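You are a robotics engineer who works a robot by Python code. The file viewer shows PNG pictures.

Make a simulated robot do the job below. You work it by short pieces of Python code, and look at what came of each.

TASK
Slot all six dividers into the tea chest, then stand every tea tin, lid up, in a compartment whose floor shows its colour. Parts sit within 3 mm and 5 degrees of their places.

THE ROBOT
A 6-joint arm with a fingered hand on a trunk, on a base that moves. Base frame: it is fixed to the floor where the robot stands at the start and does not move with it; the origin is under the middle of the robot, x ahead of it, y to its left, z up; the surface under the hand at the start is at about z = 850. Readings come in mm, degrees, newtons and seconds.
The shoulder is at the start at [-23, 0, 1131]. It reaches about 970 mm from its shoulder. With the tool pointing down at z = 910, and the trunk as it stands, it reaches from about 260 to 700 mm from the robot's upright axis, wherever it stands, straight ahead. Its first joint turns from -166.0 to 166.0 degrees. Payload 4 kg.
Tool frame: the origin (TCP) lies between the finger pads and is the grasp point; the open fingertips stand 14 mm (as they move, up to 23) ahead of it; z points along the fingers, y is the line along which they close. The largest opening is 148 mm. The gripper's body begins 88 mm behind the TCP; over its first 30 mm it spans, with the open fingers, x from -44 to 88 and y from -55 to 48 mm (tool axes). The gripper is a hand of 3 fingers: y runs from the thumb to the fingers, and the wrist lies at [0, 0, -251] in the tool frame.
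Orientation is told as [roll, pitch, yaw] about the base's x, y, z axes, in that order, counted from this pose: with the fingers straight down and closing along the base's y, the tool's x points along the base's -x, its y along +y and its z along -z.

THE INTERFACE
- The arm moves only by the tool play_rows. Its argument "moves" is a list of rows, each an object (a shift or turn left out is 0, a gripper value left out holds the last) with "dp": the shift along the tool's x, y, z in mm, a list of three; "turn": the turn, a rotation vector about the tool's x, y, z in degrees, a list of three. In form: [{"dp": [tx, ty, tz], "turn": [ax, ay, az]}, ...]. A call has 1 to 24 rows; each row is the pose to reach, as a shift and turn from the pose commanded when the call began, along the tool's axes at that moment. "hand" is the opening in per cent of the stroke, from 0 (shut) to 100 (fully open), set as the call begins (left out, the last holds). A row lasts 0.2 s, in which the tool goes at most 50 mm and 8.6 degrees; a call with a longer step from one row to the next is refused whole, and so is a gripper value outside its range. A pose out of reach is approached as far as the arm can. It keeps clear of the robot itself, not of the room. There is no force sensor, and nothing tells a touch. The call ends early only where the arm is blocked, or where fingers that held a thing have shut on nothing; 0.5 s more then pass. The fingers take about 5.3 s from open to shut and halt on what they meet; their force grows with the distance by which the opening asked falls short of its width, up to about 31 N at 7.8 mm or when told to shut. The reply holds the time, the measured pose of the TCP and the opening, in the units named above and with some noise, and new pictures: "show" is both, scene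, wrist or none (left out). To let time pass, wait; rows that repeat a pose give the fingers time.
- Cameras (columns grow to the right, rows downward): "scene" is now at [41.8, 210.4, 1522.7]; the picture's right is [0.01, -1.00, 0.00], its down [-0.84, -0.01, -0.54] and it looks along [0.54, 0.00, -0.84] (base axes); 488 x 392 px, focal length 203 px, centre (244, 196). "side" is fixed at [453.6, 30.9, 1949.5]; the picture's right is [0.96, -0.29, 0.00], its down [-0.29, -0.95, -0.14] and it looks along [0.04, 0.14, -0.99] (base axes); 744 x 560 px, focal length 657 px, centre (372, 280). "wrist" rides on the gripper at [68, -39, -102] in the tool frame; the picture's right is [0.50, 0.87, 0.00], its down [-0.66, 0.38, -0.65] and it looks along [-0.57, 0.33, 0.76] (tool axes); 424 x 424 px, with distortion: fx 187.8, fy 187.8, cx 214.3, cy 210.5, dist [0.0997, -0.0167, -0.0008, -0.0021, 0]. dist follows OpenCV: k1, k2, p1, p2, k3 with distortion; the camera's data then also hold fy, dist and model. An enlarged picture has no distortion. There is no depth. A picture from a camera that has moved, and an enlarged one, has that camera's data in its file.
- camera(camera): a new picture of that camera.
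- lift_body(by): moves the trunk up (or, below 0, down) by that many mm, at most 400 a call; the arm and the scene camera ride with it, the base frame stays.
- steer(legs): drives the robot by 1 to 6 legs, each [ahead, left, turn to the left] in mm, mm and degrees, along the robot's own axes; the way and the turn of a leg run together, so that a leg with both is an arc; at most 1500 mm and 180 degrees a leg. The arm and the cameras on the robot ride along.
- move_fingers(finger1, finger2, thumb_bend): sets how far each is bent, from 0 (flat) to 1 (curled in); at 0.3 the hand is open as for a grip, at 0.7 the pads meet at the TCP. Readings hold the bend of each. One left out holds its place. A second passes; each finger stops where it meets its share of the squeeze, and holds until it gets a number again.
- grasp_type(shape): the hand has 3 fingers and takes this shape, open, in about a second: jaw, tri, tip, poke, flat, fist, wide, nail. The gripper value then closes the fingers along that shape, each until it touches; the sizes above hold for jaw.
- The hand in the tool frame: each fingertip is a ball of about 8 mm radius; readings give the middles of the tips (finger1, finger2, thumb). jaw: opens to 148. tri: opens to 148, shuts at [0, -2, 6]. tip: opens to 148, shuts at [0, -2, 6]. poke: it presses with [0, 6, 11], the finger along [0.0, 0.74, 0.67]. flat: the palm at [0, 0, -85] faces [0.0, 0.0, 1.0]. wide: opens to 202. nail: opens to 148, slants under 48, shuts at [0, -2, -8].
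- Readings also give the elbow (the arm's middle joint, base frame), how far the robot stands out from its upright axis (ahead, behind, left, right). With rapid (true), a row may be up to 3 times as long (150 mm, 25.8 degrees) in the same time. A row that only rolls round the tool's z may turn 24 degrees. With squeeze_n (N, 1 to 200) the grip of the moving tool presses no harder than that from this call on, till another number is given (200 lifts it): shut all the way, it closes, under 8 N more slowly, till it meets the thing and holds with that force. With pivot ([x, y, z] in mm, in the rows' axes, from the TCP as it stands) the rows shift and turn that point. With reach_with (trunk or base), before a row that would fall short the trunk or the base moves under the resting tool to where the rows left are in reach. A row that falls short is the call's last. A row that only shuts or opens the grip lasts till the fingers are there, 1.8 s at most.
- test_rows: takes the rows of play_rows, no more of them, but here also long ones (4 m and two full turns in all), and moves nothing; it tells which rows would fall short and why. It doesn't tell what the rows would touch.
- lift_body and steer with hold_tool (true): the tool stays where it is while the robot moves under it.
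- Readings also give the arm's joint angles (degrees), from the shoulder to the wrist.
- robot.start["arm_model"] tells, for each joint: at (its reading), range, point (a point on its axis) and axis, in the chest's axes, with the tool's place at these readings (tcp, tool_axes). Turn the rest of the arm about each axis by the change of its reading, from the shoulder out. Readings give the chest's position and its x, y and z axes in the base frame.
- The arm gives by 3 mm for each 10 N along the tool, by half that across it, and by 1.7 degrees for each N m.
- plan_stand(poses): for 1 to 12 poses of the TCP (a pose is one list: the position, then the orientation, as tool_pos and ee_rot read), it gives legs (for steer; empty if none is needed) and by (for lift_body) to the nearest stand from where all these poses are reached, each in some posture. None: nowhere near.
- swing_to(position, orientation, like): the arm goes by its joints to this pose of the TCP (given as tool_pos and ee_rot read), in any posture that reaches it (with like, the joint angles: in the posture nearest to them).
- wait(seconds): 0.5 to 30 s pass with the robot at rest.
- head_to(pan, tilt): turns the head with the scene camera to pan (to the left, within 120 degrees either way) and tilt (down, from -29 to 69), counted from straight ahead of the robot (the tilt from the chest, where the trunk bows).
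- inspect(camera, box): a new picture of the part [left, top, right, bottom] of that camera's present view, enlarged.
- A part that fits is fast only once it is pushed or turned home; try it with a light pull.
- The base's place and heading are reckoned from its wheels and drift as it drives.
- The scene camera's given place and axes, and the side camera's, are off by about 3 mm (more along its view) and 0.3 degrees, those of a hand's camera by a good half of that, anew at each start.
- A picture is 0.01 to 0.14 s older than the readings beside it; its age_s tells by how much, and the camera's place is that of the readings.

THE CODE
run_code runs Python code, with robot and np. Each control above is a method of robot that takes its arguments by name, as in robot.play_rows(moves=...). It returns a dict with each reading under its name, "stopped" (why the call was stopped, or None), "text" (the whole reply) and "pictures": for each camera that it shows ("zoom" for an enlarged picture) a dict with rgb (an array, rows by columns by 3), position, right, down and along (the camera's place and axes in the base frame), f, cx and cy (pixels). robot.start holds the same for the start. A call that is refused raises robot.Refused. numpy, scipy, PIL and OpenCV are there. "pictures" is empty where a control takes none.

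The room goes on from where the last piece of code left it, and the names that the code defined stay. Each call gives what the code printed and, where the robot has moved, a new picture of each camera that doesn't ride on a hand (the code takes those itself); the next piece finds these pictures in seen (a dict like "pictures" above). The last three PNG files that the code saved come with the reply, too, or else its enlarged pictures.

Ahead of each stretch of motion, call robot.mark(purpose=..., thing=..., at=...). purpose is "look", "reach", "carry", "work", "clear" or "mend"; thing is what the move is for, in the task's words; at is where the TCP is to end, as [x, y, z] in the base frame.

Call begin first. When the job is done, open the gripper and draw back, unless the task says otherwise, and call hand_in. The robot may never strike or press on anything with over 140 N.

Request:
begin()

```text
The code runs in /workdir/runs/start0.
t: 0.0
tool_pos: [310.1, 151.5, 1104.0]
ee_rot: [-0.1, -0.1, -0.1]
opening: 147.7
shape: jaw
bend: [0.3, 0.3, 0.3]
fingertips: [[71.0, 40.9, 5.9], [-70.8, 40.8, 6.2], [-0.1, -81.7, 5.9]]
joint angles: [-26.8, -4.4, 0.0, 119.6, -3.9, 58.4, -61.3]
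elbow: [33.1, 6.6, 1503.0]
trunk travel left (down, up): [-280.0, 37.0]
robot x, y, heading: [0.6, -0.1, -0.0]
stands out: [393.0, 274.0, 334.0, 260.0]
chest position: [-52.4, 0.6, 1135.1]
chest axes: [[0.992, 0.0, -0.1265], [0.0, 1.0, 0.0], [0.1265, 0.0, 0.992]]
head pan, tilt: [0.4, 57.1]
at 0 s; pictures: scene, side
```

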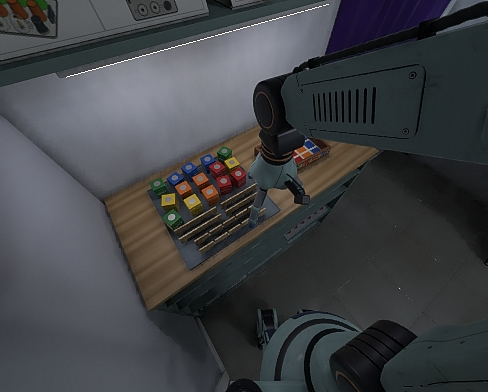

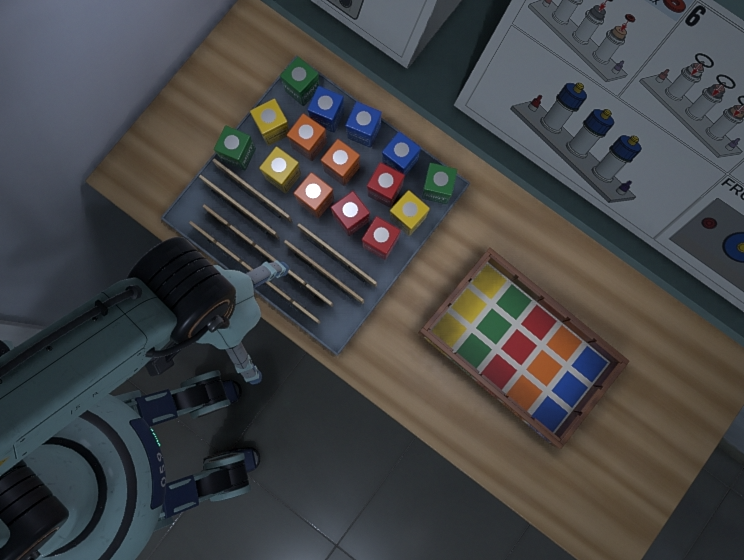

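```python
from PIL import Image
import json
print({k:(v if k!='pictures' else None) for k,v in robot.start.items()})
def sv(p,name): Image.fromarray(p['rgb']).save(name)
z1=robot.inspect(camera='side',box=[410,235,640,455])['pictures']['zoom']; sv(z1,'z1.png')
z2=robot.inspect(camera='side',box=[160,140,390,360])['pictures']['zoom']; sv(z2,'z2.png')
z3=robot.inspect(camera='side',box=[200,40,480,280])['pictures']['zoom']; sv(z3,'z3.png')
for z in (z1,z2,z3): print({k:(v if k!='rgb' else v.shape) for k,v in z.items()})
```

```text
{'stopped': None, 'text': 't: 0.0\ntool_pos: [310.1, 151.5, 1104.0]\nee_rot: [-0.1, -0.1, -0.1]\nopening: 147.7\nshape: jaw\nbend: [0.3, 0.3, 0.3]\nfingertips: [[71.0, 40.9, 5.9], [-70.8, 40.8, 6.2], [-0.1, -81.7, 5.9]]\njoint angles: [-26.8, -4.4, 0.0, 119.6, -3.9, 58.4, -61.3]\nelbow: [33.1, 6.6, 1503.0]\ntrunk travel left (down, up): [-280.0, 37.0]\nrobot x, y, heading: [0.6, -0.1, -0.0]\nstands out: [393.0, 274.0, 334.0, 260.0]\nchest position: [-52.4, 0.6, 1135.1]\nchest axes: [[0.992, 0.0, -0.1265], [0.0, 1.0, 0.0], [0.1265, 0.0, 0.992]]\nhead pan, tilt: [0.4, 57.1]', 't': 0.0, 'tool_pos': [310.1, 151.5, 1104.0], 'ee_rot': [-0.1, -0.1, -0.1], 'opening': 147.7, 'shape': 'jaw', 'bend': [0.3, 0.3, 0.3], 'fingertips': [[71.0, 40.9, 5.9], [-70.8, 40.8, 6.2], [-0.1, -81.7, 5.9]], 'joint angles': [-26.8, -4.4, 0.0, 119.6, -3.9, 58.4, -61.3], 'elbow': [33.1, 6.6, 1503.0], 'trunk travel left (down, up)': [-280.0, 37.0], 'robot x, y, heading': [0.6, -0.1, -0.0], 'stands out': [393.0, 274.0, 334.0, 260.0], 'chest position': [-52.4, 0.6, 1135.1], 'chest axes': [[0.992, 0.0, -0.1265], [0.0, 1.0, 0.0], [0.1265, 0.0, 0.992]], 'head pan, tilt': [0.4, 57.1], 'pictures': None, 'arm_model': {'at': [-26.83, -4.37, 0.0, 119.56, -3.85, 58.38, -61.33], 'range':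 [[-164.0, 164.0], [-84.0, 118.0], [0.0, 0.0], [2.0, 147.0], [-164.0, 164.0], [-115.0, 115.0], [-172.0, 172.0]], 'point': [[30.0, 0.0, -167.5], [30.0, 0.0, 0.0], [22.4, -3.9, 112.0], [38.3, 4.2, 376.2], [142.1, 56.7, 363.5], [331.9, 152.7, 263.5], [340.7, 152.7, 194.1]], 'axis': [[0.0, 0.0, -1.0], [-0.4513, 0.8924, 0.0], [0.0, 0.0, 0.0], [-0.4513, 0.8924, 0.0], [0.8075, 0.4084, -0.4256], [-0.4758, 0.8774, -0.0608], [0.1265, -0.0001, -0.992]], 'slides': [False, False, False, False, False, False, False], 'tcp': [363.6, 152.7, 14.9], 'tool_axes': [[-0.992, 0.0001, -0.1265], [0.0001, 1.0, -0.0001], [0.1265, -0.0001, -0.992]]}}
{'position': array([ 453.6,   30.9, 1949.5]), 'right': array([ 0.9564, -0.2919,  0.    ]), 'down': array([-0.2889, -0.9467, -0.1427]), 'along': array([ 0.0417,  0.1365, -0.9898]), 'f': 1673.5, 'cx': -17.5, 'cy': 114.5, 'age_s': 0.056, 'rgb': (560, 744, 3)}
{'position': array([ 453.6,   30.9, 1949.5]), 'right': array([ 0.9564, -0.2919,  0.    ]), 'down': array([-0.2889, -0.9467, -0.1427]), 'along': array([ 0.0417,  0.1365, -0.9898]), 'f': 1673.5, 'cx': 618.9, 'cy': 356.4, 'age_s': 0.056, 'rgb': (560, 744, 3)}
{'position': array([ 453.6,   30.9, 1949.5]), 'right': array([ 0.9564, -0.2919,  0.    ]), 'down': array([-0.2889, -0.9467, -0.1427]), 'along': array([ 0.0417,  0.1365, -0.9898]), 'f': 1534.0, 'cx': 446.7, 'cy': 560.0, 'age_s': 0.056, 'rgb': (560, 744, 3)}
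at 0 s; pictures: z1.png, z2.png, z3.png
```

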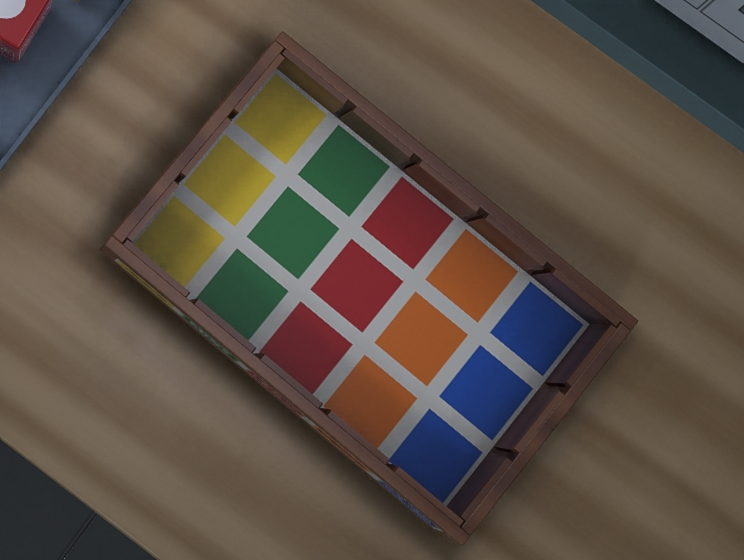

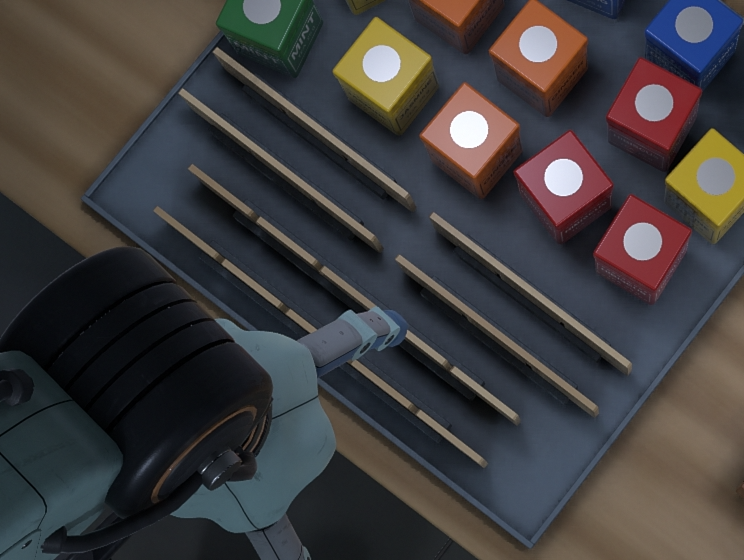

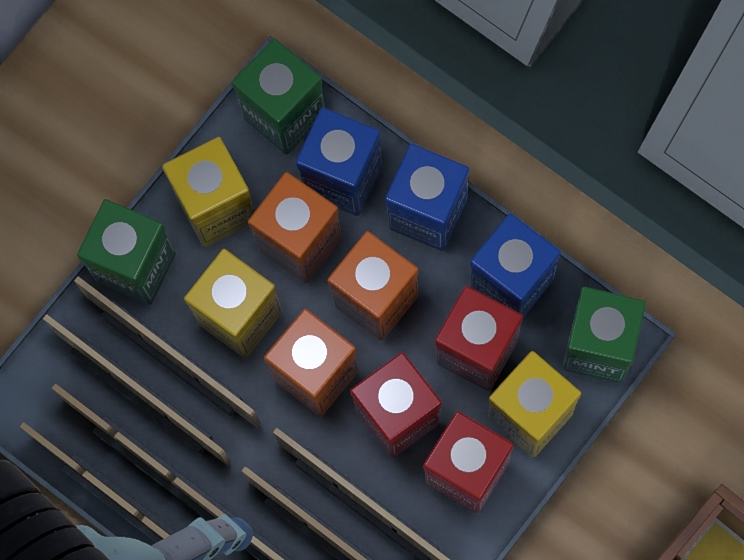

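```python
s1=robot.inspect(camera='scene',box=[165,175,285,270])['pictures']['zoom']; sv(s1,'z1.png')
s2=robot.inspect(camera='scene',box=[140,135,260,235])['pictures']['zoom']; sv(s2,'z2.png')
w=robot.camera(camera='wrist')['pictures']['wrist']; sv(w,'z3.png')
print({k:(v if k!='rgb' else v.shape) for k,v in w.items()})
print({k:(v if k!='rgb' else v.shape) for k,v in s1.items()})
```

```text
{'position': array([ 242.2,  113.5, 1205.2]), 'right': array([-5.016e-01,  8.652e-01, -2.000e-04]), 'down': array([0.6541, 0.3794, 0.6544]), 'along': array([ 0.5661,  0.328 , -0.7562]), 'f': 187.8, 'cx': 214.3, 'cy': 210.5, 'fy': 187.8, 'dist': array([ 0.0997, -0.0167, -0.0008, -0.0021,  0.    ]), 'model': 'radial', 'age_s': 0.054, 'rgb': (424, 424, 3)}
{'position': array([  41.8,  210.4, 1522.7]), 'right': array([ 0.0066, -1.    ,  0.    ]), 'down': array([-0.8393, -0.0055, -0.5436]), 'along': array([ 0.5436,  0.0036, -0.8394]), 'f': 823.9, 'cx': 321.3, 'cy': 88.2, 'age_s': 0.037, 'rgb': (392, 488, 3)}
at 0 s; pictures: z1.png, z2.png, z3.png
```

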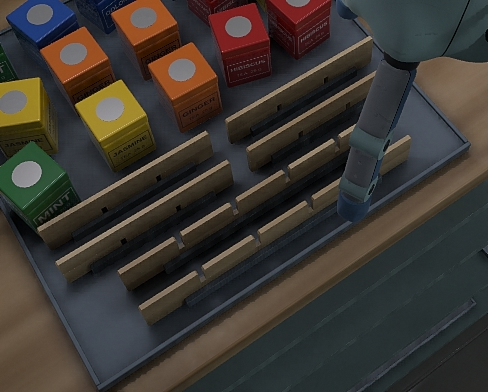

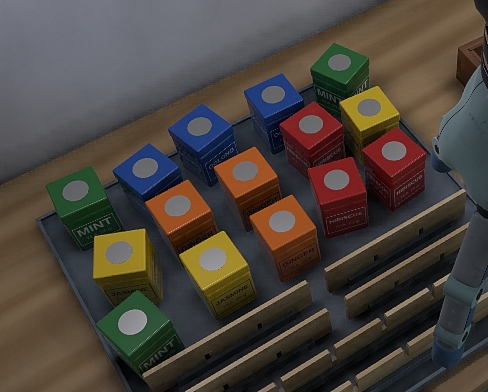

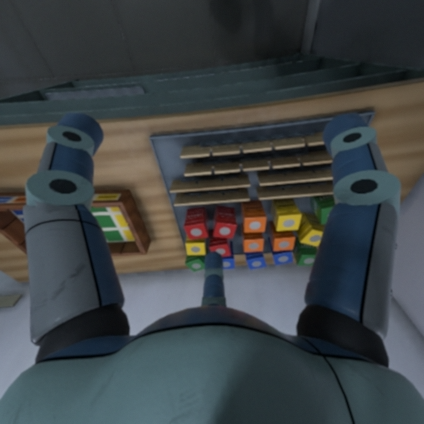

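```python
import cv2
from scipy.spatial.transform import Rotation as Rot
np.set_printoptions(precision=2,suppress=True,linewidth=160)
def Rcam(p): return np.array([p['right'],p['down'],p['along']],float)
def ray(p,uv):
    uv=np.atleast_2d(np.array(uv,float))
    if 'dist' in p and p.get('dist') is not None:
        K=np.array([[p['f'],0,p['cx']],[0,p.get('fy',p['f']),p['cy']],[0,0,1]])
        xy=cv2.undistortPoints(uv.reshape(-1,1,2),K,np.array(p['dist'],float)).reshape(-1,2)
    else:
        xy=(uv-[p['cx'],p['cy']])/p['f']
    d=np.c_[xy,np.ones(len(xy))]@Rcam(p)
    return d/np.linalg.norm(d,axis=1)[:,None]
def onz(p,uv,z):
    d=ray(p,uv); o=np.array(p['position'],float)
    return np.squeeze(o+d*((z-o[2])/d[:,2])[:,None])
def proj(p,X):
    X=np.atleast_2d(np.array(X,float)); c=(X-p['position'])@Rcam(p).T
    x=c[:,0]/c[:,2]; y=c[:,1]/c[:,2]
    if 'dist' in p and p.get('dist') is not None:
        k1,k2,p1,p2,k3=p['dist']; r2=x*x+y*y; k=1+k1*r2+k2*r2**2+k3*r2**3
        x,y=x*k+2*p1*x*y+p2*(r2+2*x*x), y*k+p1*(r2+2*y*y)+2*p2*x*y
    return np.squeeze(np.c_[x*p['f']+p['cx'],y*p.get('fy',p['f'])+p['cy']])
def tri(obs):
    A=np.zeros((3,3));b=np.zeros(3)
    for p,uv in obs:
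        d=ray(p,uv)[0];M=np.eye(3)-np.outer(d,d);A+=M;b+=M@p['position']
    X=np.linalg.solve(A,b)
    res=[np.linalg.norm(np.cross(ray(p,uv)[0],X-p['position'])) for p,uv in obs]
    return X,np.array(res)
def zoom(cam,box): return robot.inspect(camera=cam,box=[int(b) for b in box])['pictures']['zoom']
side0=robot.start['pictures']['side']; scene0=robot.start['pictures']['scene']
def zside(X):
    u,v=proj(side0,X); return zoom('side',[u-62,v-46,u+62,v+47])
a=zoom('side',[440,240,564,333]); sv(a,'z1.png')
b=zoom('side',[415,300,539,393]); sv(b,'z2.png')
c=zoom('side',[515,355,639,448]); sv(c,'z3.png')
print(a['f'],a['cx'],a['cy'])
# tins: side z3 vs scene s2
for n,u1,u2 in [('g',(276,79),(76,190)),('y',(204,177),(118,252)),('g',(119,238),(132,322)),('y',(229,291),(212,259)),('o',(309,352),(282,222)),('r',(468,454),(394,151)),('g',(607,324),(341,62))]:
    print(n,tri([(z3,u1),(s2,u2)]))
for n,u1,u2 in [('long1 L',(157,211),(140,308)),('long2 L',(191,168),(119,273)),('s1 L',(183,93),(57,264)),('s1 R',(380,245),(228,162)),('s2 R',(412,202),(207,133)),('s3 L',(433,216),(227,121)),('s4 L',(398,259),(247,149)),('tray',(82,201),(98,389)),('tray2',(530,549),(470,146))]:
    print(n,tri([(z2,u1),(s1,u2)]))
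```

```text
3944.6 -408.0 241.0
g (array([481.72, 533.47, 925.32]), array([2.03, 2.03]))
y (array([413.42, 478.98, 925.67]), array([1.43, 1.43]))
g (array([344.79, 453.34, 924.89]), array([1.81, 1.81]))
y (array([407.45, 394.84, 924.51]), array([1.38, 1.38]))
o (array([448.16, 337.18, 923.37]), array([1.44, 1.44]))
r (array([531.76, 236.71, 923.6 ]), array([1.34, 1.34]))
g (array([650.22, 295.37, 925.  ]), array([1.86, 1.86]))
long1 L (array([242.37, 350.9 , 902.67]), array([0.56, 0.56]))
long2 L (array([270.34, 371.5 , 902.23]), array([1.06, 1.06]))
s1 L (array([277.99, 421.91, 900.53]), array([0.97, 0.97]))
s1 R (array([372.4 , 291.64, 894.27]), array([1.1, 1.1]))
s2 R (array([399.91, 312.02, 896.23]), array([0.78, 0.78]))
s3 L (array([410.21, 296.43, 900.48]), array([0.89, 0.89]))
s4 L (array([381.3 , 276.39, 902.06]), array([0.1, 0.1]))
tray (array([190.02, 382.32, 869.46]), array([0.33, 0.33]))
tray2 (array([407.73,  77.18, 862.04]), array([0.26, 0.26]))
at 0 s; pictures: z1.png, z2.png, z3.png
```

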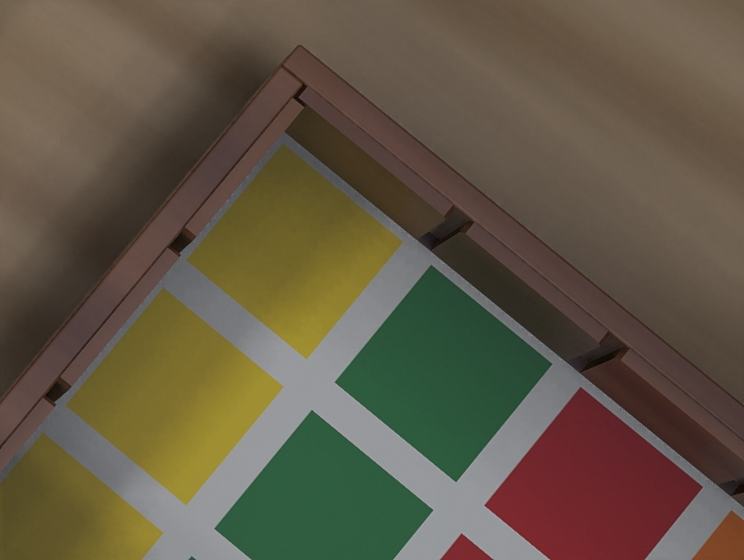

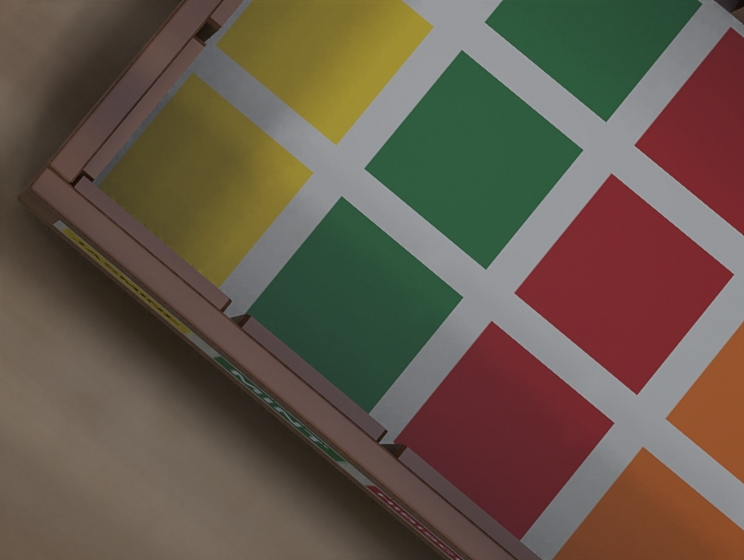

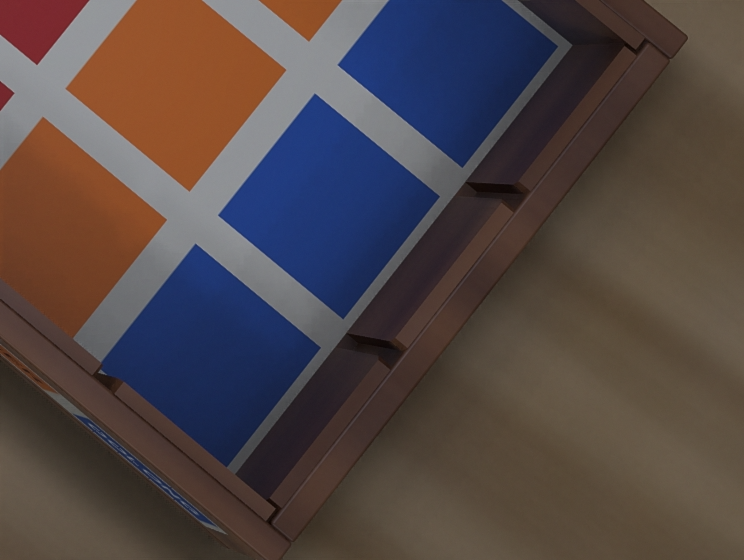

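```python
def mosaic(cam,box,base,S=6):
    l,t,r,b=box; H,W=base['rgb'].shape[:2]
    tw,th=W/S,H/S
    out=np.zeros((int((b-t)*S),int((r-l)*S),3),np.float32); wt=np.zeros(out.shape[:2],np.float32)
    nx=max(1,int(np.ceil((r-l-4)/(tw-4)))); ny=max(1,int(np.ceil((b-t-4)/(th-4))))
    P=None
    for x0 in np.linspace(l,max(l,r-tw),nx):
        for y0 in np.linspace(t,max(t,b-th),ny):
            x0i,y0i=int(round(x0)),int(round(y0))
            z=zoom(cam,[x0i,y0i,x0i+int(tw),y0i+int(th)])
            if P is None:
                P={k:z[k] for k in ('position','right','down','along')}
                P['f']=base['f']*S; P['cx']=(base['cx']-l)*S; P['cy']=(base['cy']-t)*S
            s=P['f']/z['f']
            M=np.array([[s,0,P['cx']-s*z['cx']],[0,s,P['cy']-s*z['cy']]])
            out+=cv2.warpAffine(z['rgb'].astype(np.float32),M,out.shape[1::-1],flags=cv2.INTER_LINEAR)
            wt+=cv2.warpAffine(np.ones(z['rgb'].shape[:2],np.float32),M,out.shape[1::-1],flags=cv2.INTER_LINEAR)
    P['rgb']=(out/np.maximum(wt,1e-3)[...,None]).clip(0,255).astype(np.uint8)
    return P
print(side0['f'],side0['cx'],side0['cy'],scene0['f'],scene0['cx'])
M0=mosaic('side',[150,45,640,455],side0)
def ortho(p,org,ang,xr,yr,z,s=3,grid=None,gain=1.0):
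    # picture right = local +a (angle ang), picture up = local +b
    ea=np.array([np.cos(np.radians(ang)),np.sin(np.radians(ang)),0]); eb=np.array([-ea[1],ea[0],0])
    A,B=np.meshgrid(np.arange(xr[0],xr[1],1/s),np.arange(yr[1],yr[0],-1/s))
    X=np.array([org[0],org[1],z])+A[...,None]*ea+B[...,None]*eb
    uv=proj(p,X.reshape(-1,3)).reshape(*A.shape,2).astype(np.float32)
    im=cv2.remap(p['rgb'],uv[...,0],uv[...,1],cv2.INTER_CUBIC)
    im=(im*float(gain)).clip(0,255).astype(np.uint8)
    if grid:
        for x in np.arange(np.ceil(xr[0]/grid)*grid,xr[1],grid):
            c=int(round((x-xr[0])*s)); cv2.line(im,(c,0),(c,8),(255,255,0),1); cv2.putText(im,'%d'%x,(c-8,20),0,0.35,(255,255,0),1)
        for y in np.arange(np.ceil(yr[0]/grid)*grid,yr[1],grid):
            c=int(round((yr[1]-y)*s)); cv2.line(im,(0,c),(8,c),(255,255,0),1); cv2.putText(im,'%d'%y,(10,c+3),0,0.35,(255,255,0),1)
    return im
def si(im,n): Image.fromarray(im).save(n)
print(onz(z1,(357,286),858))
si(ortho(M0,(0,0),-54,(-220,200),(370,750),901,2.8,20,1.4),'z1.png')
cc=onz(z1,(357,286),858)
si(ortho(M0,cc,-56,(-180,180),(-130,130),858,3.2,20,1.4),'z2.png')
```

```text
657.4 372.0 280.0 202.6 244.0
[699.32   2.82 858.  ]
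at 0 s; pictures: z1.png, z2.png
```

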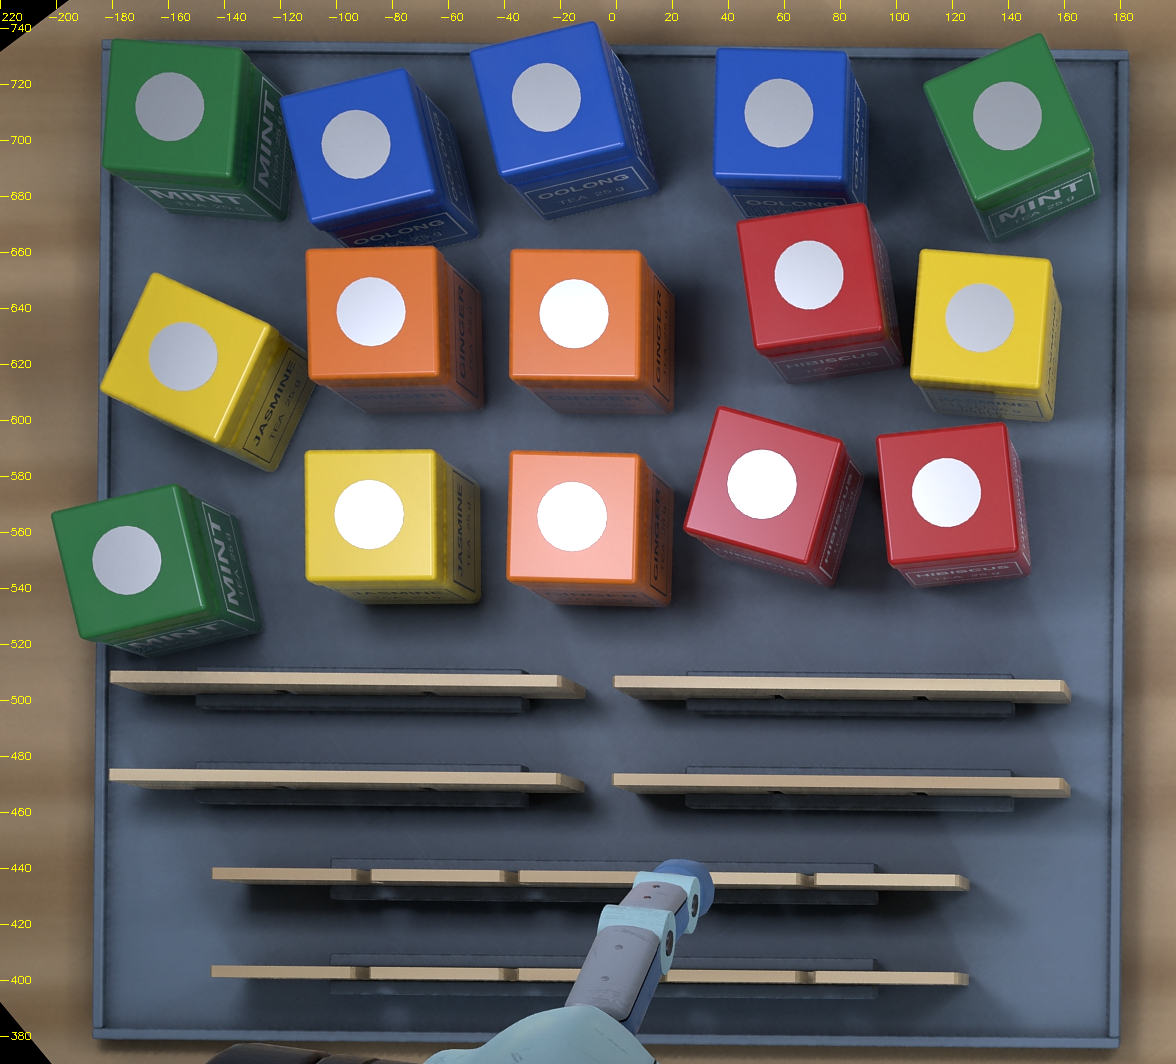

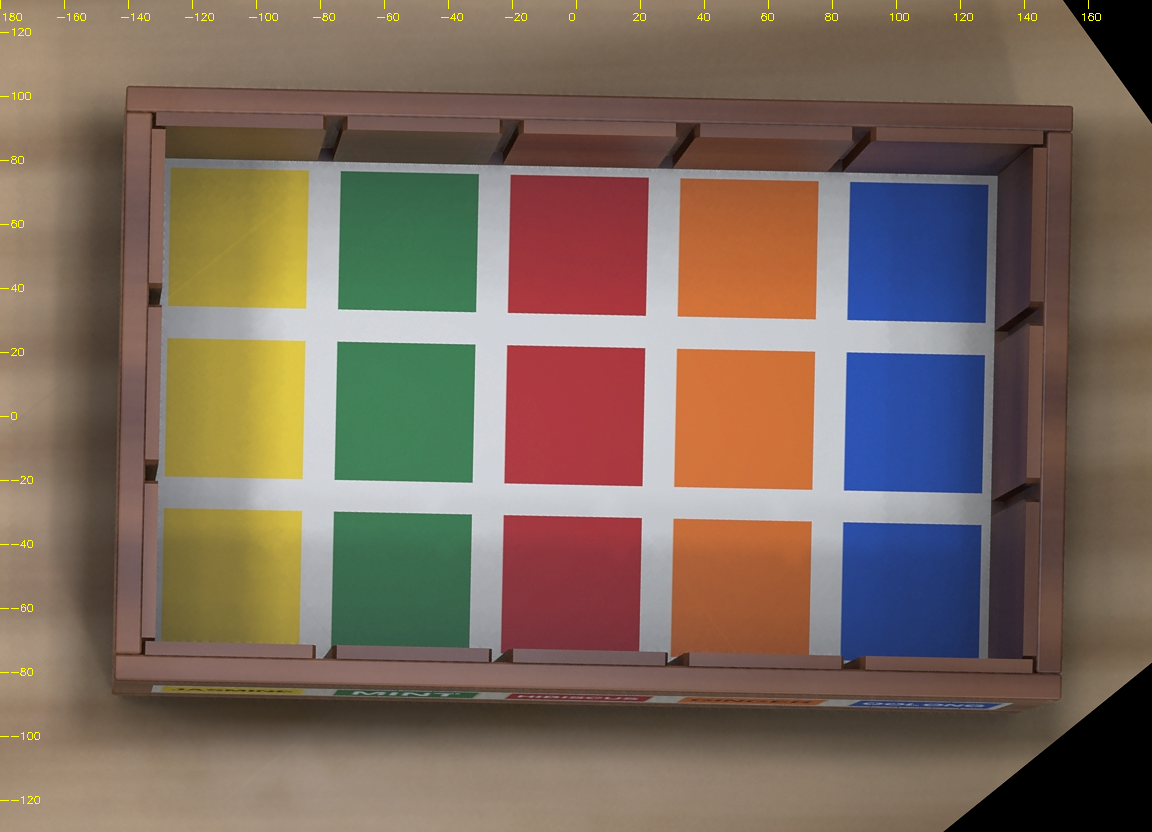

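```python
h=zoom('scene',[235,140,325,235]); sv(h,'z1.png')
h2=zoom('side',[190,240,330,400]); sv(h2,'z2.png')
si(ortho(side0,(0,0),-54,(-450,800),(-350,850),850,0.8,100,1.8),'z3.png')
def TF(a,b,z=0,ang=-54):
    c,s=np.cos(np.radians(ang)),np.sin(np.radians(ang)); return np.array([a*c-b*s,a*s+b*c,z])
def iTF(X,ang=-54):
    c,s=np.cos(np.radians(ang)),np.sin(np.radians(ang)); return np.array([X[0]*c+X[1]*s,-X[0]*s+X[1]*c,X[2]])
print('feet',onz(side0,(240,390),60),onz(side0,(258,458),60), 'edge',iTF(onz(side0,(85,181),850)),iTF(onz(side0,(500,480),850)))
print('cab',tri([(side0,(455,104)),(scene0,(232,8))]),tri([(side0,(408,66)),(scene0,(208,12))]))
for yaw in (-54,36,126,-144):
    poses=[list(map(float,TF(a,b,z)))+[0,0,yaw] for a,b,z in [(-155,708,915),(-155,708,1000),(140,705,1000),(-10,402,895),(515,615,915),(515,615,1000),(515,510,1000),(-170,548,1000)]]
    r=robot.plan_stand(poses=poses); print(yaw,r['text'])
```

```text
feet [83.27 99.32 60.  ] [ 81.79 -96.26  60.  ] edge [-353.6   351.16  850.  ] [508.58 375.36 850.  ]
cab (array([ 596.29,  239.99, 1382.64]), array([1.18, 1.18])) (array([ 566.25,  286.42, 1384.24]), array([1.24, 1.24]))
-54 legs: None
by: None
36 legs: None
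by: None
126 legs: None
by: None
-144 legs: None
by: None
at 0 s; pictures: scene, side, z1.png, z2.png, z3.png
```

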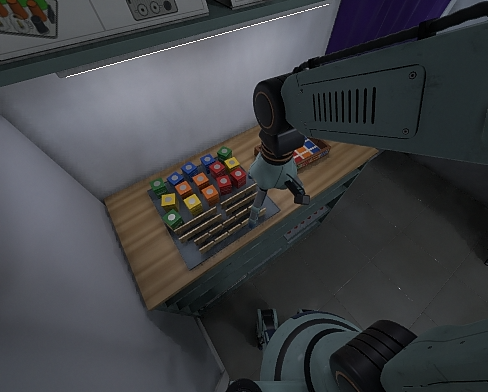

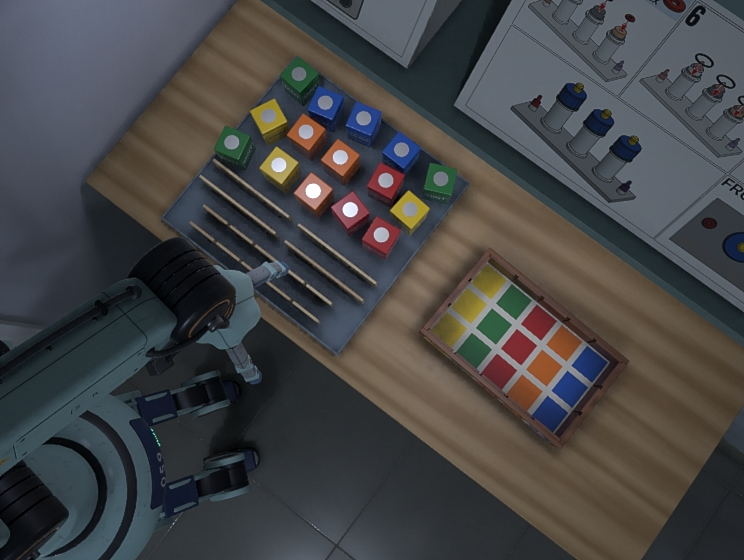

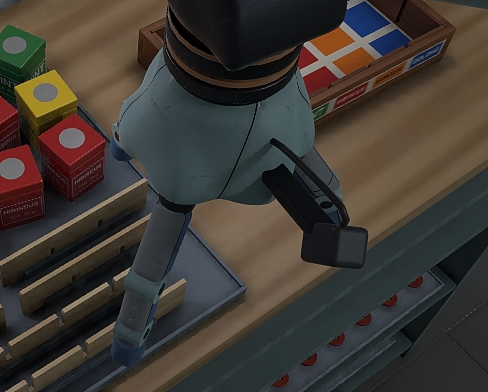

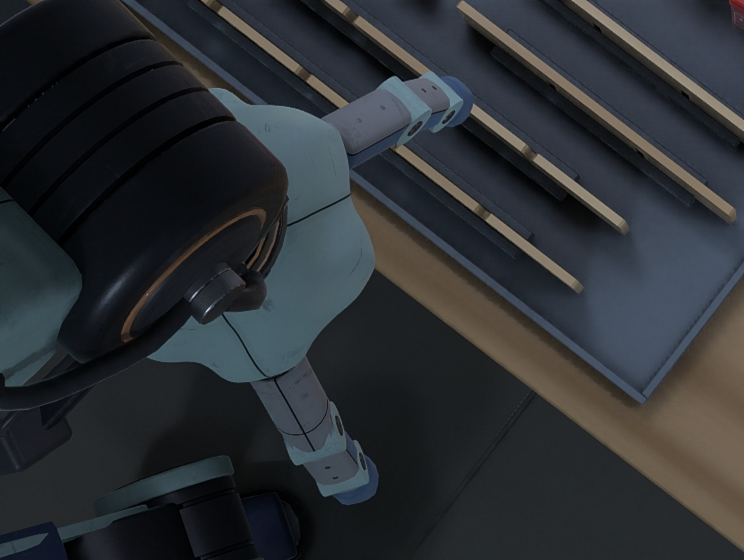

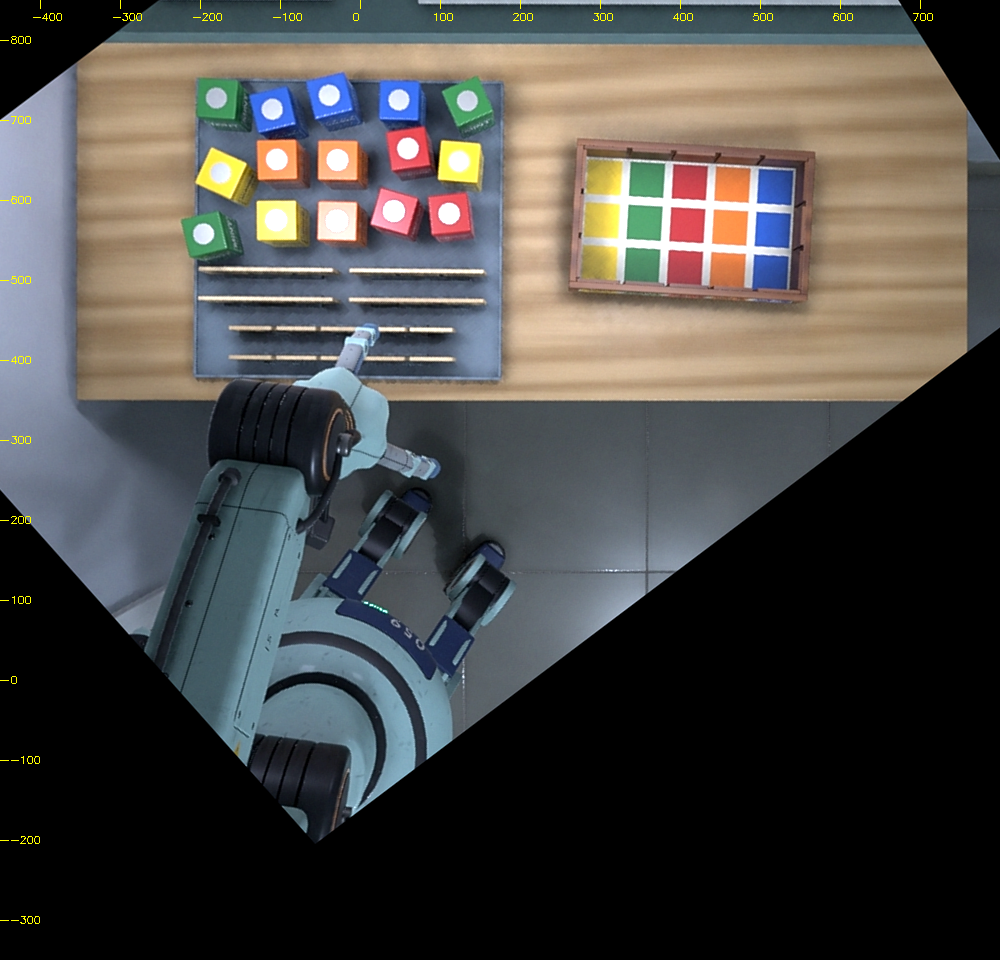

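```python
for pts in ([(-155,708,915)],[(515,615,915)],[(515,615,915),(-10,402,895)],[(515,615,915),(-155,708,915)],[(515,615,970),(-155,708,970)],[(515,615,970),(-100,700,970)],[(410,595,970),(-10,402,895),(-100,505,895),(490,560,950)]):
    for yaw in (-54,):
        r=robot.plan_stand(poses=[list(map(float,TF(a,b,z)))+[0,0,yaw] for a,b,z in pts]); print(pts,yaw,r['text'].replace('\n',' '))
sv(zoom('scene',[0,0,340,130]),'z1.png')
sv(zoom('scene',[200,270,420,392]),'z2.png')
k=zoom('side',[0,330,300,560]); si((k['rgb']*1.8).clip(0,255).astype(np.uint8),'z3.png')
```

```text
[(-155, 708, 915)] -54 legs: [[75.0, 0.0, 0.0], [0.0, 0.0, -15.0]] by: 0.0
[(515, 615, 915)] -54 legs: [[300.0, -300.0, 0.0]] by: 0.0
[(515, 615, 915), (-10, 402, 895)] -54 legs: [[300.0, -300.0, 0.0], [0.0, 0.0, 15.0]] by: 0.0
[(515, 615, 915), (-155, 708, 915)] -54 legs: None by: None
[(515, 615, 970), (-155, 708, 970)] -54 legs: None by: None
[(515, 615, 970), (-100, 700, 970)] -54 legs: [[150.0, -75.0, 0.0], [0.0, 0.0, -15.0]] by: 0.0
[(410, 595, 970), (-10, 402, 895), (-100, 505, 895), (490, 560, 950)] -54 legs: [[150.0, -75.0, 0.0]] by: 0.0
at 0 s; pictures: scene, side, z1.png, z2.png, z3.png
```

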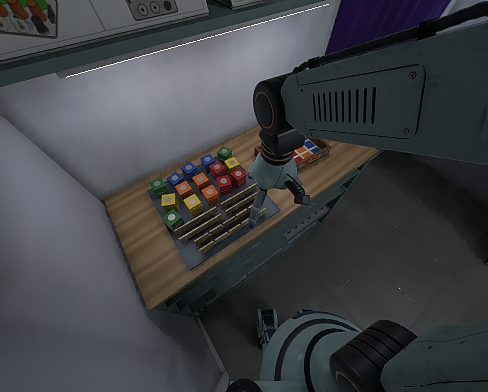

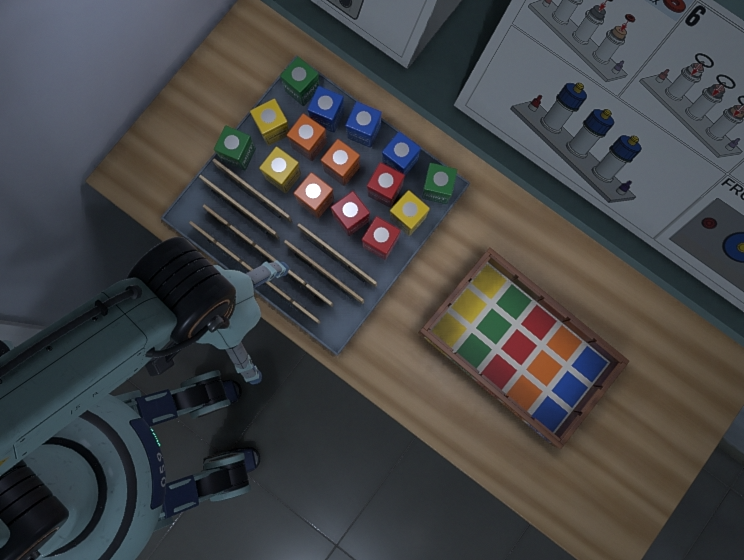

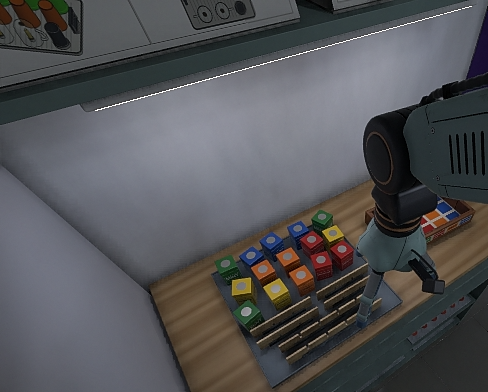

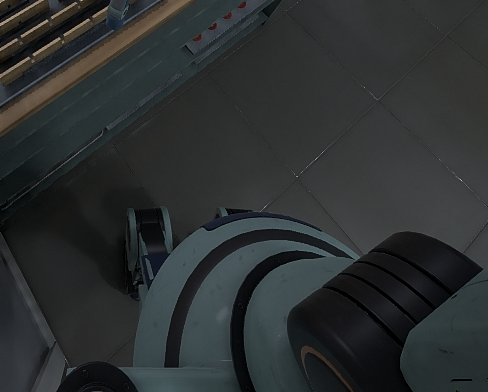

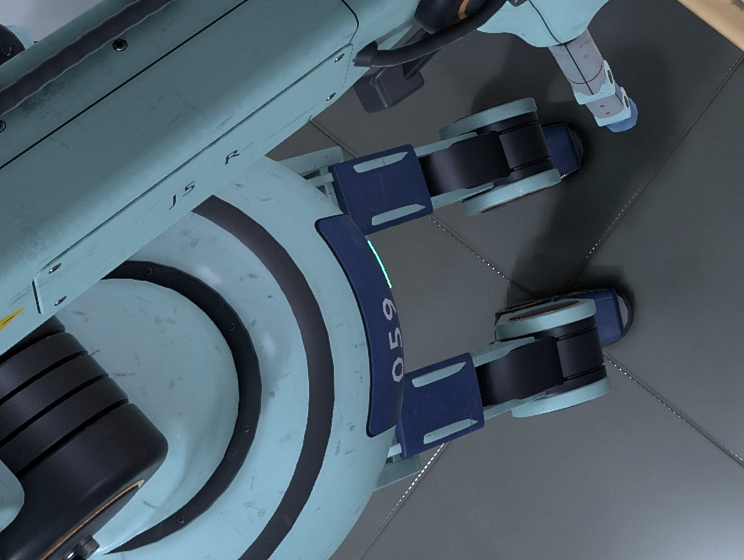

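```python
def line_from(p1,uv1,p2,uv2):
    # line along table a-axis: find (b,z)
    o1=iTF(p1['position']);d1=iTF(ray(p1,uv1)[0]);o2=iTF(p2['position']);d2=iTF(ray(p2,uv2)[0])
    t=np.linalg.solve(np.array([d1[1:],-d2[1:]]).T,(o2-o1)[1:]); return o1+t[0]*d1,o2+t[1]*d2
print('shelf lower edge',line_from(side0,(500,167),scene0,(2,86)))
print('table edge',line_from(side0,(500,466),scene0,(200,276)))
print('body front',tri([(side0,(163,452)),(scene0,(322,312))]))
AM=robot.start['arm_model']
def FK(q,pts=False):
    R=np.eye(3);t=np.zeros(3);P=[]
    for i in range(7):
        p=np.array(AM['point'][i]);ax=np.array(AM['axis'][i]);P.append(R@p+t)
        if np.linalg.norm(ax)<.5: continue
        Ri=Rot.from_rotvec(ax/np.linalg.norm(ax)*np.radians(q[i]-AM['at'][i])).as_matrix()
        t=t+R@(p-Ri@p);R=R@Ri
    T=R@np.array(AM['tcp'])+t; A=R@np.array(AM['tool_axes']).T
    return (T,A,np.array(P)) if pts else (T,A)
R0=np.diag([-1.,1,-1])
def RPY(r): return Rot.from_euler('xyz',r,degrees=True).as_matrix()@R0
def toRPY(R): return Rot.from_matrix(R@R0.T).as_euler('xyz',degrees=True)
from scipy.optimize import least_squares
def IK(p,R,cp,cR,q0):
    pl=cR.T@(p-cp);Rl=cR.T@R;idx=[0,1,3,4,5,6]
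    def f(x):
        q=np.zeros(7);q[idx]=x;T,A=FK(q);return np.r_[T-pl,200*Rot.from_matrix(A@Rl.T).as_rotvec()]
    s=least_squares(f,np.array(q0,float)[idx]);q=np.zeros(7);q[idx]=s.x
    return q,np.linalg.norm(s.fun),(FK(q,True)[2]@cR.T+cp)
cp0=np.array(robot.start['chest position']);cR0=np.array(robot.start['chest axes']).T
for st,hd in (((150,130),36),((150,130),20)):
    Rz=Rot.from_euler('z',hd,degrees=True).as_matrix();cp=TF(*st)+Rz@cp0;cR=Rz@cR0
    print(st,hd,TF(*st),'head',iTF(TF(*st)+Rz@scene0['position']))
    for a,b,z,yaw in [(-155,705,915,-54),(-155,705,990,-54),(140,705,990,-54),(-10,402,895,-54),(80,470,895,-54),(410,595,950,-54),(515,560,950,36),(515,560,950,-144),(515,615,990,-54),(300,630,990,126)]:
        q,e,P=IK(TF(a,b,z),RPY([0,0,yaw]),cp,cR,[0,30,0,90,0,55,-35-(yaw-hd)])
        print((a,b,z,yaw),q,round(e,1),'elbow',iTF(P[3]),'wrist',iTF(P[5]))
```

```text
shelf lower edge (array([ 221.49,  609.44, 1359.59]), array([-262.21,  609.44, 1359.59]))
table edge (array([533.47, 394.5 , 687.15]), array([-187.64,  394.5 ,  687.15]))
body front (array([ 87.39,   1.38, 864.34]), array([13.29, 13.29]))
(150, 130) 36 [193.34 -44.94   0.  ] head [ -60.4  171.8 1522.7]
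(-155, 705, 915, -54) [-27.35  53.77   0.    55.99  -3.71  63.83  28.8 ] 0.0 elbow [   0.35  417.34 1284.02] wrist [-155.04  705.07 1165.61]
(-155, 705, 990, -54) [-27.73  49.13   0.    52.48  -3.55  71.99  28.64] 0.0 elbow [   6.11  405.11 1311.41] wrist [-155.04  705.07 1240.61]
(140, 705, 990, -54) [-0.93 35.08  0.   78.01 -0.14 59.64  0.99] 0.0 elbow [ 145.4   387.56 1382.49] wrist [ 139.98  705.06 1240.61]
(-10, 402, 895, -54) [-28.76  17.22   0.   137.06 -10.44  19.65  38.41] 0.0 elbow [  78.64  279.08 1458.61] wrist [ -10.05  402.05 1145.61]
(80, 470, 895, -54) [-10.98  19.28   0.   130.84  -3.57  22.78  14.18] 0.0 elbow [ 119.05  305.75 1449.65] wrist [  79.97  470.05 1145.61]
(410, 595, 950, -54) [ 28.75  32.83   0.    91.51   4.6   49.37 -31.55] 0.0 elbow [ 262.38  348.81 1396.93] wrist [ 410.    595.03 1200.61]
(515, 560, 950, 36) [  39.71   37.43    0.     84.09    5.81   53.03 -132.99] 0.0 elbow [ 314.05  338.68 1378.29] wrist [ 515.07  559.99 1200.61]
(515, 560, 950, -144) [39.7  37.43  0.   84.07  5.8  53.03 47.02] 0.0 elbow [ 314.04  338.72 1378.26] wrist [ 515.03  560.09 1200.61]
(515, 615, 990, -54) [ 36.74  40.94   0.    69.54   4.84  63.77 -38.66] 0.0 elbow [ 313.31  357.8  1359.41] wrist [ 515.    615.03 1240.61]
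(300, 630, 990, 126) [  16.62   27.76    0.     92.1     2.59   53.21 -198.05] 0.0 elbow [ 208.9   344.69 1417.24] wrist [ 300.09  630.08 1240.61]
(150, 130) 20 [193.34 -44.94   0.  ] head [ -40.73  228.17 1522.7 ]
(-155, 705, 915, -54) [-43.04  54.14   0.    57.55  -5.56  63.1   29.33] 0.0 elbow [   1.18  419.56 1288.26] wrist [-155.03  705.06 1165.61]
(-155, 705, 990, -54) [-43.61  49.43   0.    54.14  -5.29  71.23  29.09] 0.0 elbow [   6.95  406.66 1315.97] wrist [-155.03  705.06 1240.61]
(140, 705, 990, -54) [-16.82  35.21   0.    78.33  -2.43  59.53   1.93] 0.0 elbow [ 149.04  387.95 1383.17] wrist [ 139.99  705.06 1240.61]
(-10, 402, 895, -54) [-44.01  18.04   0.   137.75 -15.19  19.61  42.12] 0.0 elbow [  83.56  283.66 1458.95] wrist [ -10.05  402.05 1145.61]
(80, 470, 895, -54) [-26.22  19.71   0.   131.24  -8.32  22.74  17.72] 0.0 elbow [ 125.97  307.99 1449.88] wrist [  79.97  470.05 1145.61]
(410, 595, 950, -54) [ 13.04  32.4    0.    91.01   2.15  49.53 -30.34] 0.0 elbow [ 265.94  346.02 1396.05] wrist [ 410.01  595.04 1200.61]
(515, 560, 950, 36) [  23.99   36.83    0.     83.24    3.68   53.34 -132.02] 0.0 elbow [ 316.09  335.49 1376.57] wrist [ 515.08  560.   1200.61]
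(515, 560, 950, -144) [23.98 36.84  0.   83.23  3.67 53.34 47.99] 0.0 elbow [ 316.08  335.54 1376.54] wrist [ 515.04  560.09 1200.61]
(515, 615, 990, -54) [ 20.88  40.48   0.    68.62   2.87  64.14 -37.98] 0.0 elbow [ 314.89  355.59 1357.23] wrist [ 515.01  615.03 1240.61]
(300, 630, 990, 126) [   0.76   27.57    0.     91.92    0.12   53.25 -196.83] 0.0 elbow [ 213.37  343.13 1416.96] wrist [ 300.1   630.09 1240.61]
at 0 s; pictures: none, as the robot has not moved
```

```python
S0=mosaic('scene',[135,130,345,275],scene0)
d=TF(160,120)[:2]; th=np.radians(36)
v=np.array([[np.cos(th/2),np.sin(th/2)],[-np.sin(th/2),np.cos(th/2)]])@d/(np.sin(th/2)/(th/2))
print(v)
robot.mark(purpose='reach',thing='long divider',at=[float(x) for x in TF(9,430,1104)])
r=robot.steer(legs=[[float(v[0]),float(v[1]),36.0]])
print(r['text']); last=r
```

```text
[ 166.29 -117.  ]
t: 6.2
tool_pos: [347.9, 230.1, 1103.5]
ee_rot: [0.0, 0.0, 30.2]
opening: 147.7
shape: jaw
bend: [0.3, 0.3, 0.3]
fingertips: [[71.0, 40.9, 5.9], [-70.8, 40.8, 6.2], [-0.1, -81.7, 5.9]]
joint angles: [-26.8, -4.4, 0.0, 119.6, -3.9, 58.4, -61.3]
elbow: [185.3, -37.8, 1504.3]
trunk travel left (down, up): [-280.0, 37.0]
robot x, y, heading: [153.8, -58.3, 30.0]
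stands out: [393.0, 274.0, 334.0, 260.0]
chest position: [112.5, -83.5, 1136.1]
chest axes: [[0.8582, 0.4975, -0.1265], [-0.5015, 0.8652, 0.0], [0.1094, 0.0634, 0.992]]
head pan, tilt: [0.4, 57.1]
stopped in leg 1: the robot was blocked (the scanner: something stands in the base's way); the commanded pose is now the measured one
at 6 s; pictures: scene, side, 060_zoom.png, 061_zoom.png, 062_zoom.png
```

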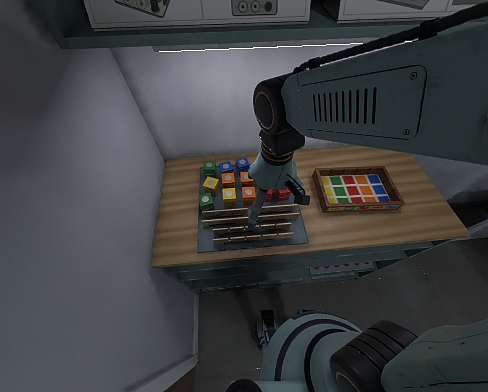

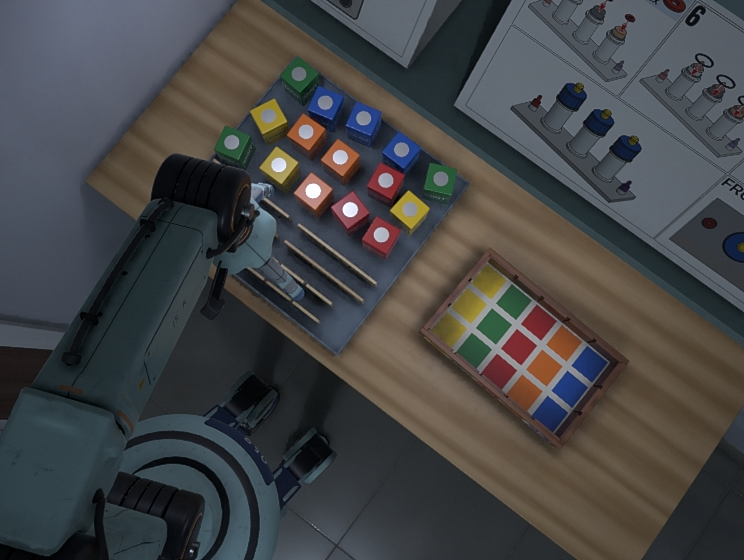

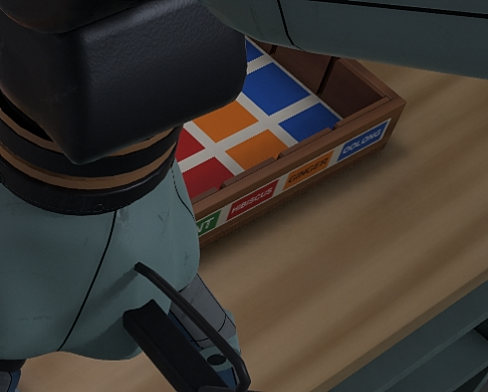

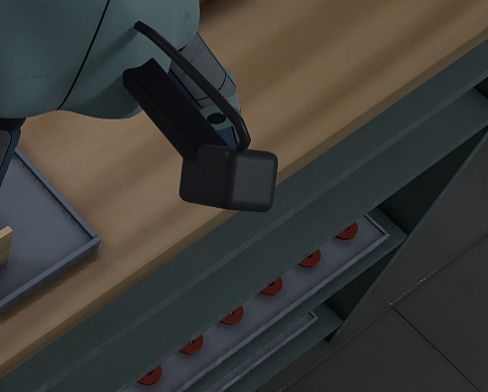

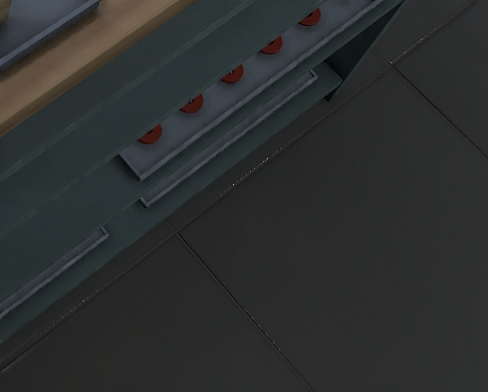

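```python
def chest_frame(r): return np.array(r['chest position']),np.array(r['chest axes']).T
cp,cR=chest_frame(last)
Pc=np.array(last['tool_pos']);Rc=RPY(last['ee_rot'])
def row(p,R): return {'dp':[float(x) for x in Rc.T@(np.array(p)-Pc)],'turn':[float(x) for x in np.degrees(Rot.from_matrix(Rc.T@R).as_rotvec())]}
for a,b,z,yaw in [(-152,706,915,-54),(-152,706,990,-54),(140,705,990,-54),(-10,402,895,-54),(410,595,950,-54),(515,560,950,-144),(515,615,990,-54),(515,615,920,-54)]:
    q,e,P=IK(TF(a,b,z),RPY([0,0,yaw]),cp,cR,[0,30,0,90,0,55,-35-(yaw-30)])
    t=robot.test_rows(moves=[row(TF(a,b,z),RPY([0,0,yaw]))])
    print((a,b,z,yaw),q,round(e,1),'elbow',iTF(P[3]),t['text'])
scene1=seen['scene']
S1=mosaic('scene',[190,150,410,260],scene1)
w=robot.camera(camera='wrist')['pictures']['wrist']; sv(w,'z3.png')
si((S1['rgb']*1.6).clip(0,255).astype(np.uint8),'z1.png')
wz=zoom('wrist',[100,100,324,324]); sv(wz,'z2.png'); print({k:(v if k!='rgb' else v.shape) for k,v in wz.items()})
print({k:(v if k!='rgb' else v.shape) for k,v in w.items()})
```

```text
(-152, 706, 915, -54) [-30.76  60.39   0.    42.99  -3.94  70.42  25.97] 0.0 elbow [  -6.22  400.66 1245.69] every row is in reach
fingertips at the last pose, as now bent (base frame): [[475.0, 620.0, 909.0], [558.0, 505.0, 909.0], [417.0, 490.0, 909.0]]
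(-152, 706, 990, -54) [-31.16  56.64   0.    38.12  -3.82  79.05  25.78] 0.0 elbow [  -3.58  392.84 1269.  ] every row is in reach
fingertips at the last pose, as now bent (base frame): [[475.0, 620.0, 984.0], [558.0, 505.0, 984.0], [417.0, 490.0, 984.0]]
(140, 705, 990, -54) [-5.78 41.    0.   66.98 -0.81 64.8   0.18] 0.0 elbow [ 140.44  376.04 1353.38] every row is in reach
fingertips at the last pose, as now bent (base frame): [[645.0, 383.0, 984.0], [729.0, 267.0, 984.0], [587.0, 253.0, 984.0]]
(-10, 402, 895, -54) [-30.18  19.64   0.   132.25  -9.74  22.11  33.11] 0.0 elbow [  74.59  260.46 1451.77] every row is in reach
fingertips at the last pose, as now bent (base frame): [[312.0, 326.0, 889.0], [395.0, 211.0, 889.0], [254.0, 197.0, 889.0]]
(410, 595, 950, -54) [ 22.14  37.59   0.    81.78   3.38  53.95 -29.87] 0.0 elbow [ 261.61  332.14 1373.35] every row is in reach
fingertips at the last pose, as now bent (base frame): [[715.0, 99.0, 944.0], [798.0, -16.0, 944.0], [657.0, -30.0, 944.0]]
(515, 560, 950, -144) [32.49 42.22  0.   73.83  4.6  57.89 49.37] 0.0 elbow [ 313.53  320.53 1352.2 ] every row is in reach
fingertips at the last pose, as now bent (base frame): [[838.0, -79.0, 944.0], [723.0, -163.0, 944.0], [708.0, -21.0, 944.0]]
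(515, 615, 990, -54) [ 29.72  47.39   0.    56.29   3.83  70.04 -36.73] 0.0 elbow [ 314.94  342.67 1322.93] every row is in reach
fingertips at the last pose, as now bent (base frame): [[792.0, 26.0, 984.0], [876.0, -89.0, 984.0], [734.0, -104.0, 984.0]]
(515, 615, 920, -54) [ 29.34  51.87   0.    59.42   4.01  62.42 -36.9 ] 0.0 elbow [ 322.58  354.3  1296.98] every row is in reach
fingertips at the last pose, as now bent (base frame): [[792.0, 26.0, 914.0], [876.0, -89.0, 914.0], [734.0, -104.0, 914.0]]
{'position': array([ 308.8,  162.8, 1204.2]), 'right': array([-0.87,  0.5 , -0.  ]), 'down': array([0.38, 0.66, 0.65]), 'along': array([ 0.33,  0.57, -0.76]), 'f': 366.6, 'cx': 215.4, 'cy': 209.0, 'age_s': 0.054, 'rgb': (424, 424, 3)}
{'position': array([ 308.8,  162.8, 1204.2]), 'right': array([-0.87,  0.5 , -0.  ]), 'down': array([0.38, 0.66, 0.65]), 'along': array([ 0.33,  0.57, -0.76]), 'f': 187.8, 'cx': 214.3, 'cy': 210.5, 'fy': 187.8, 'dist': array([ 0.1 , -0.02, -0.  , -0.  ,  0.  ]), 'model': 'radial', 'age_s': 0.054, 'rgb': (424, 424, 3)}
at 6 s; pictures: scene, side, z3.png, z1.png, z2.png
```

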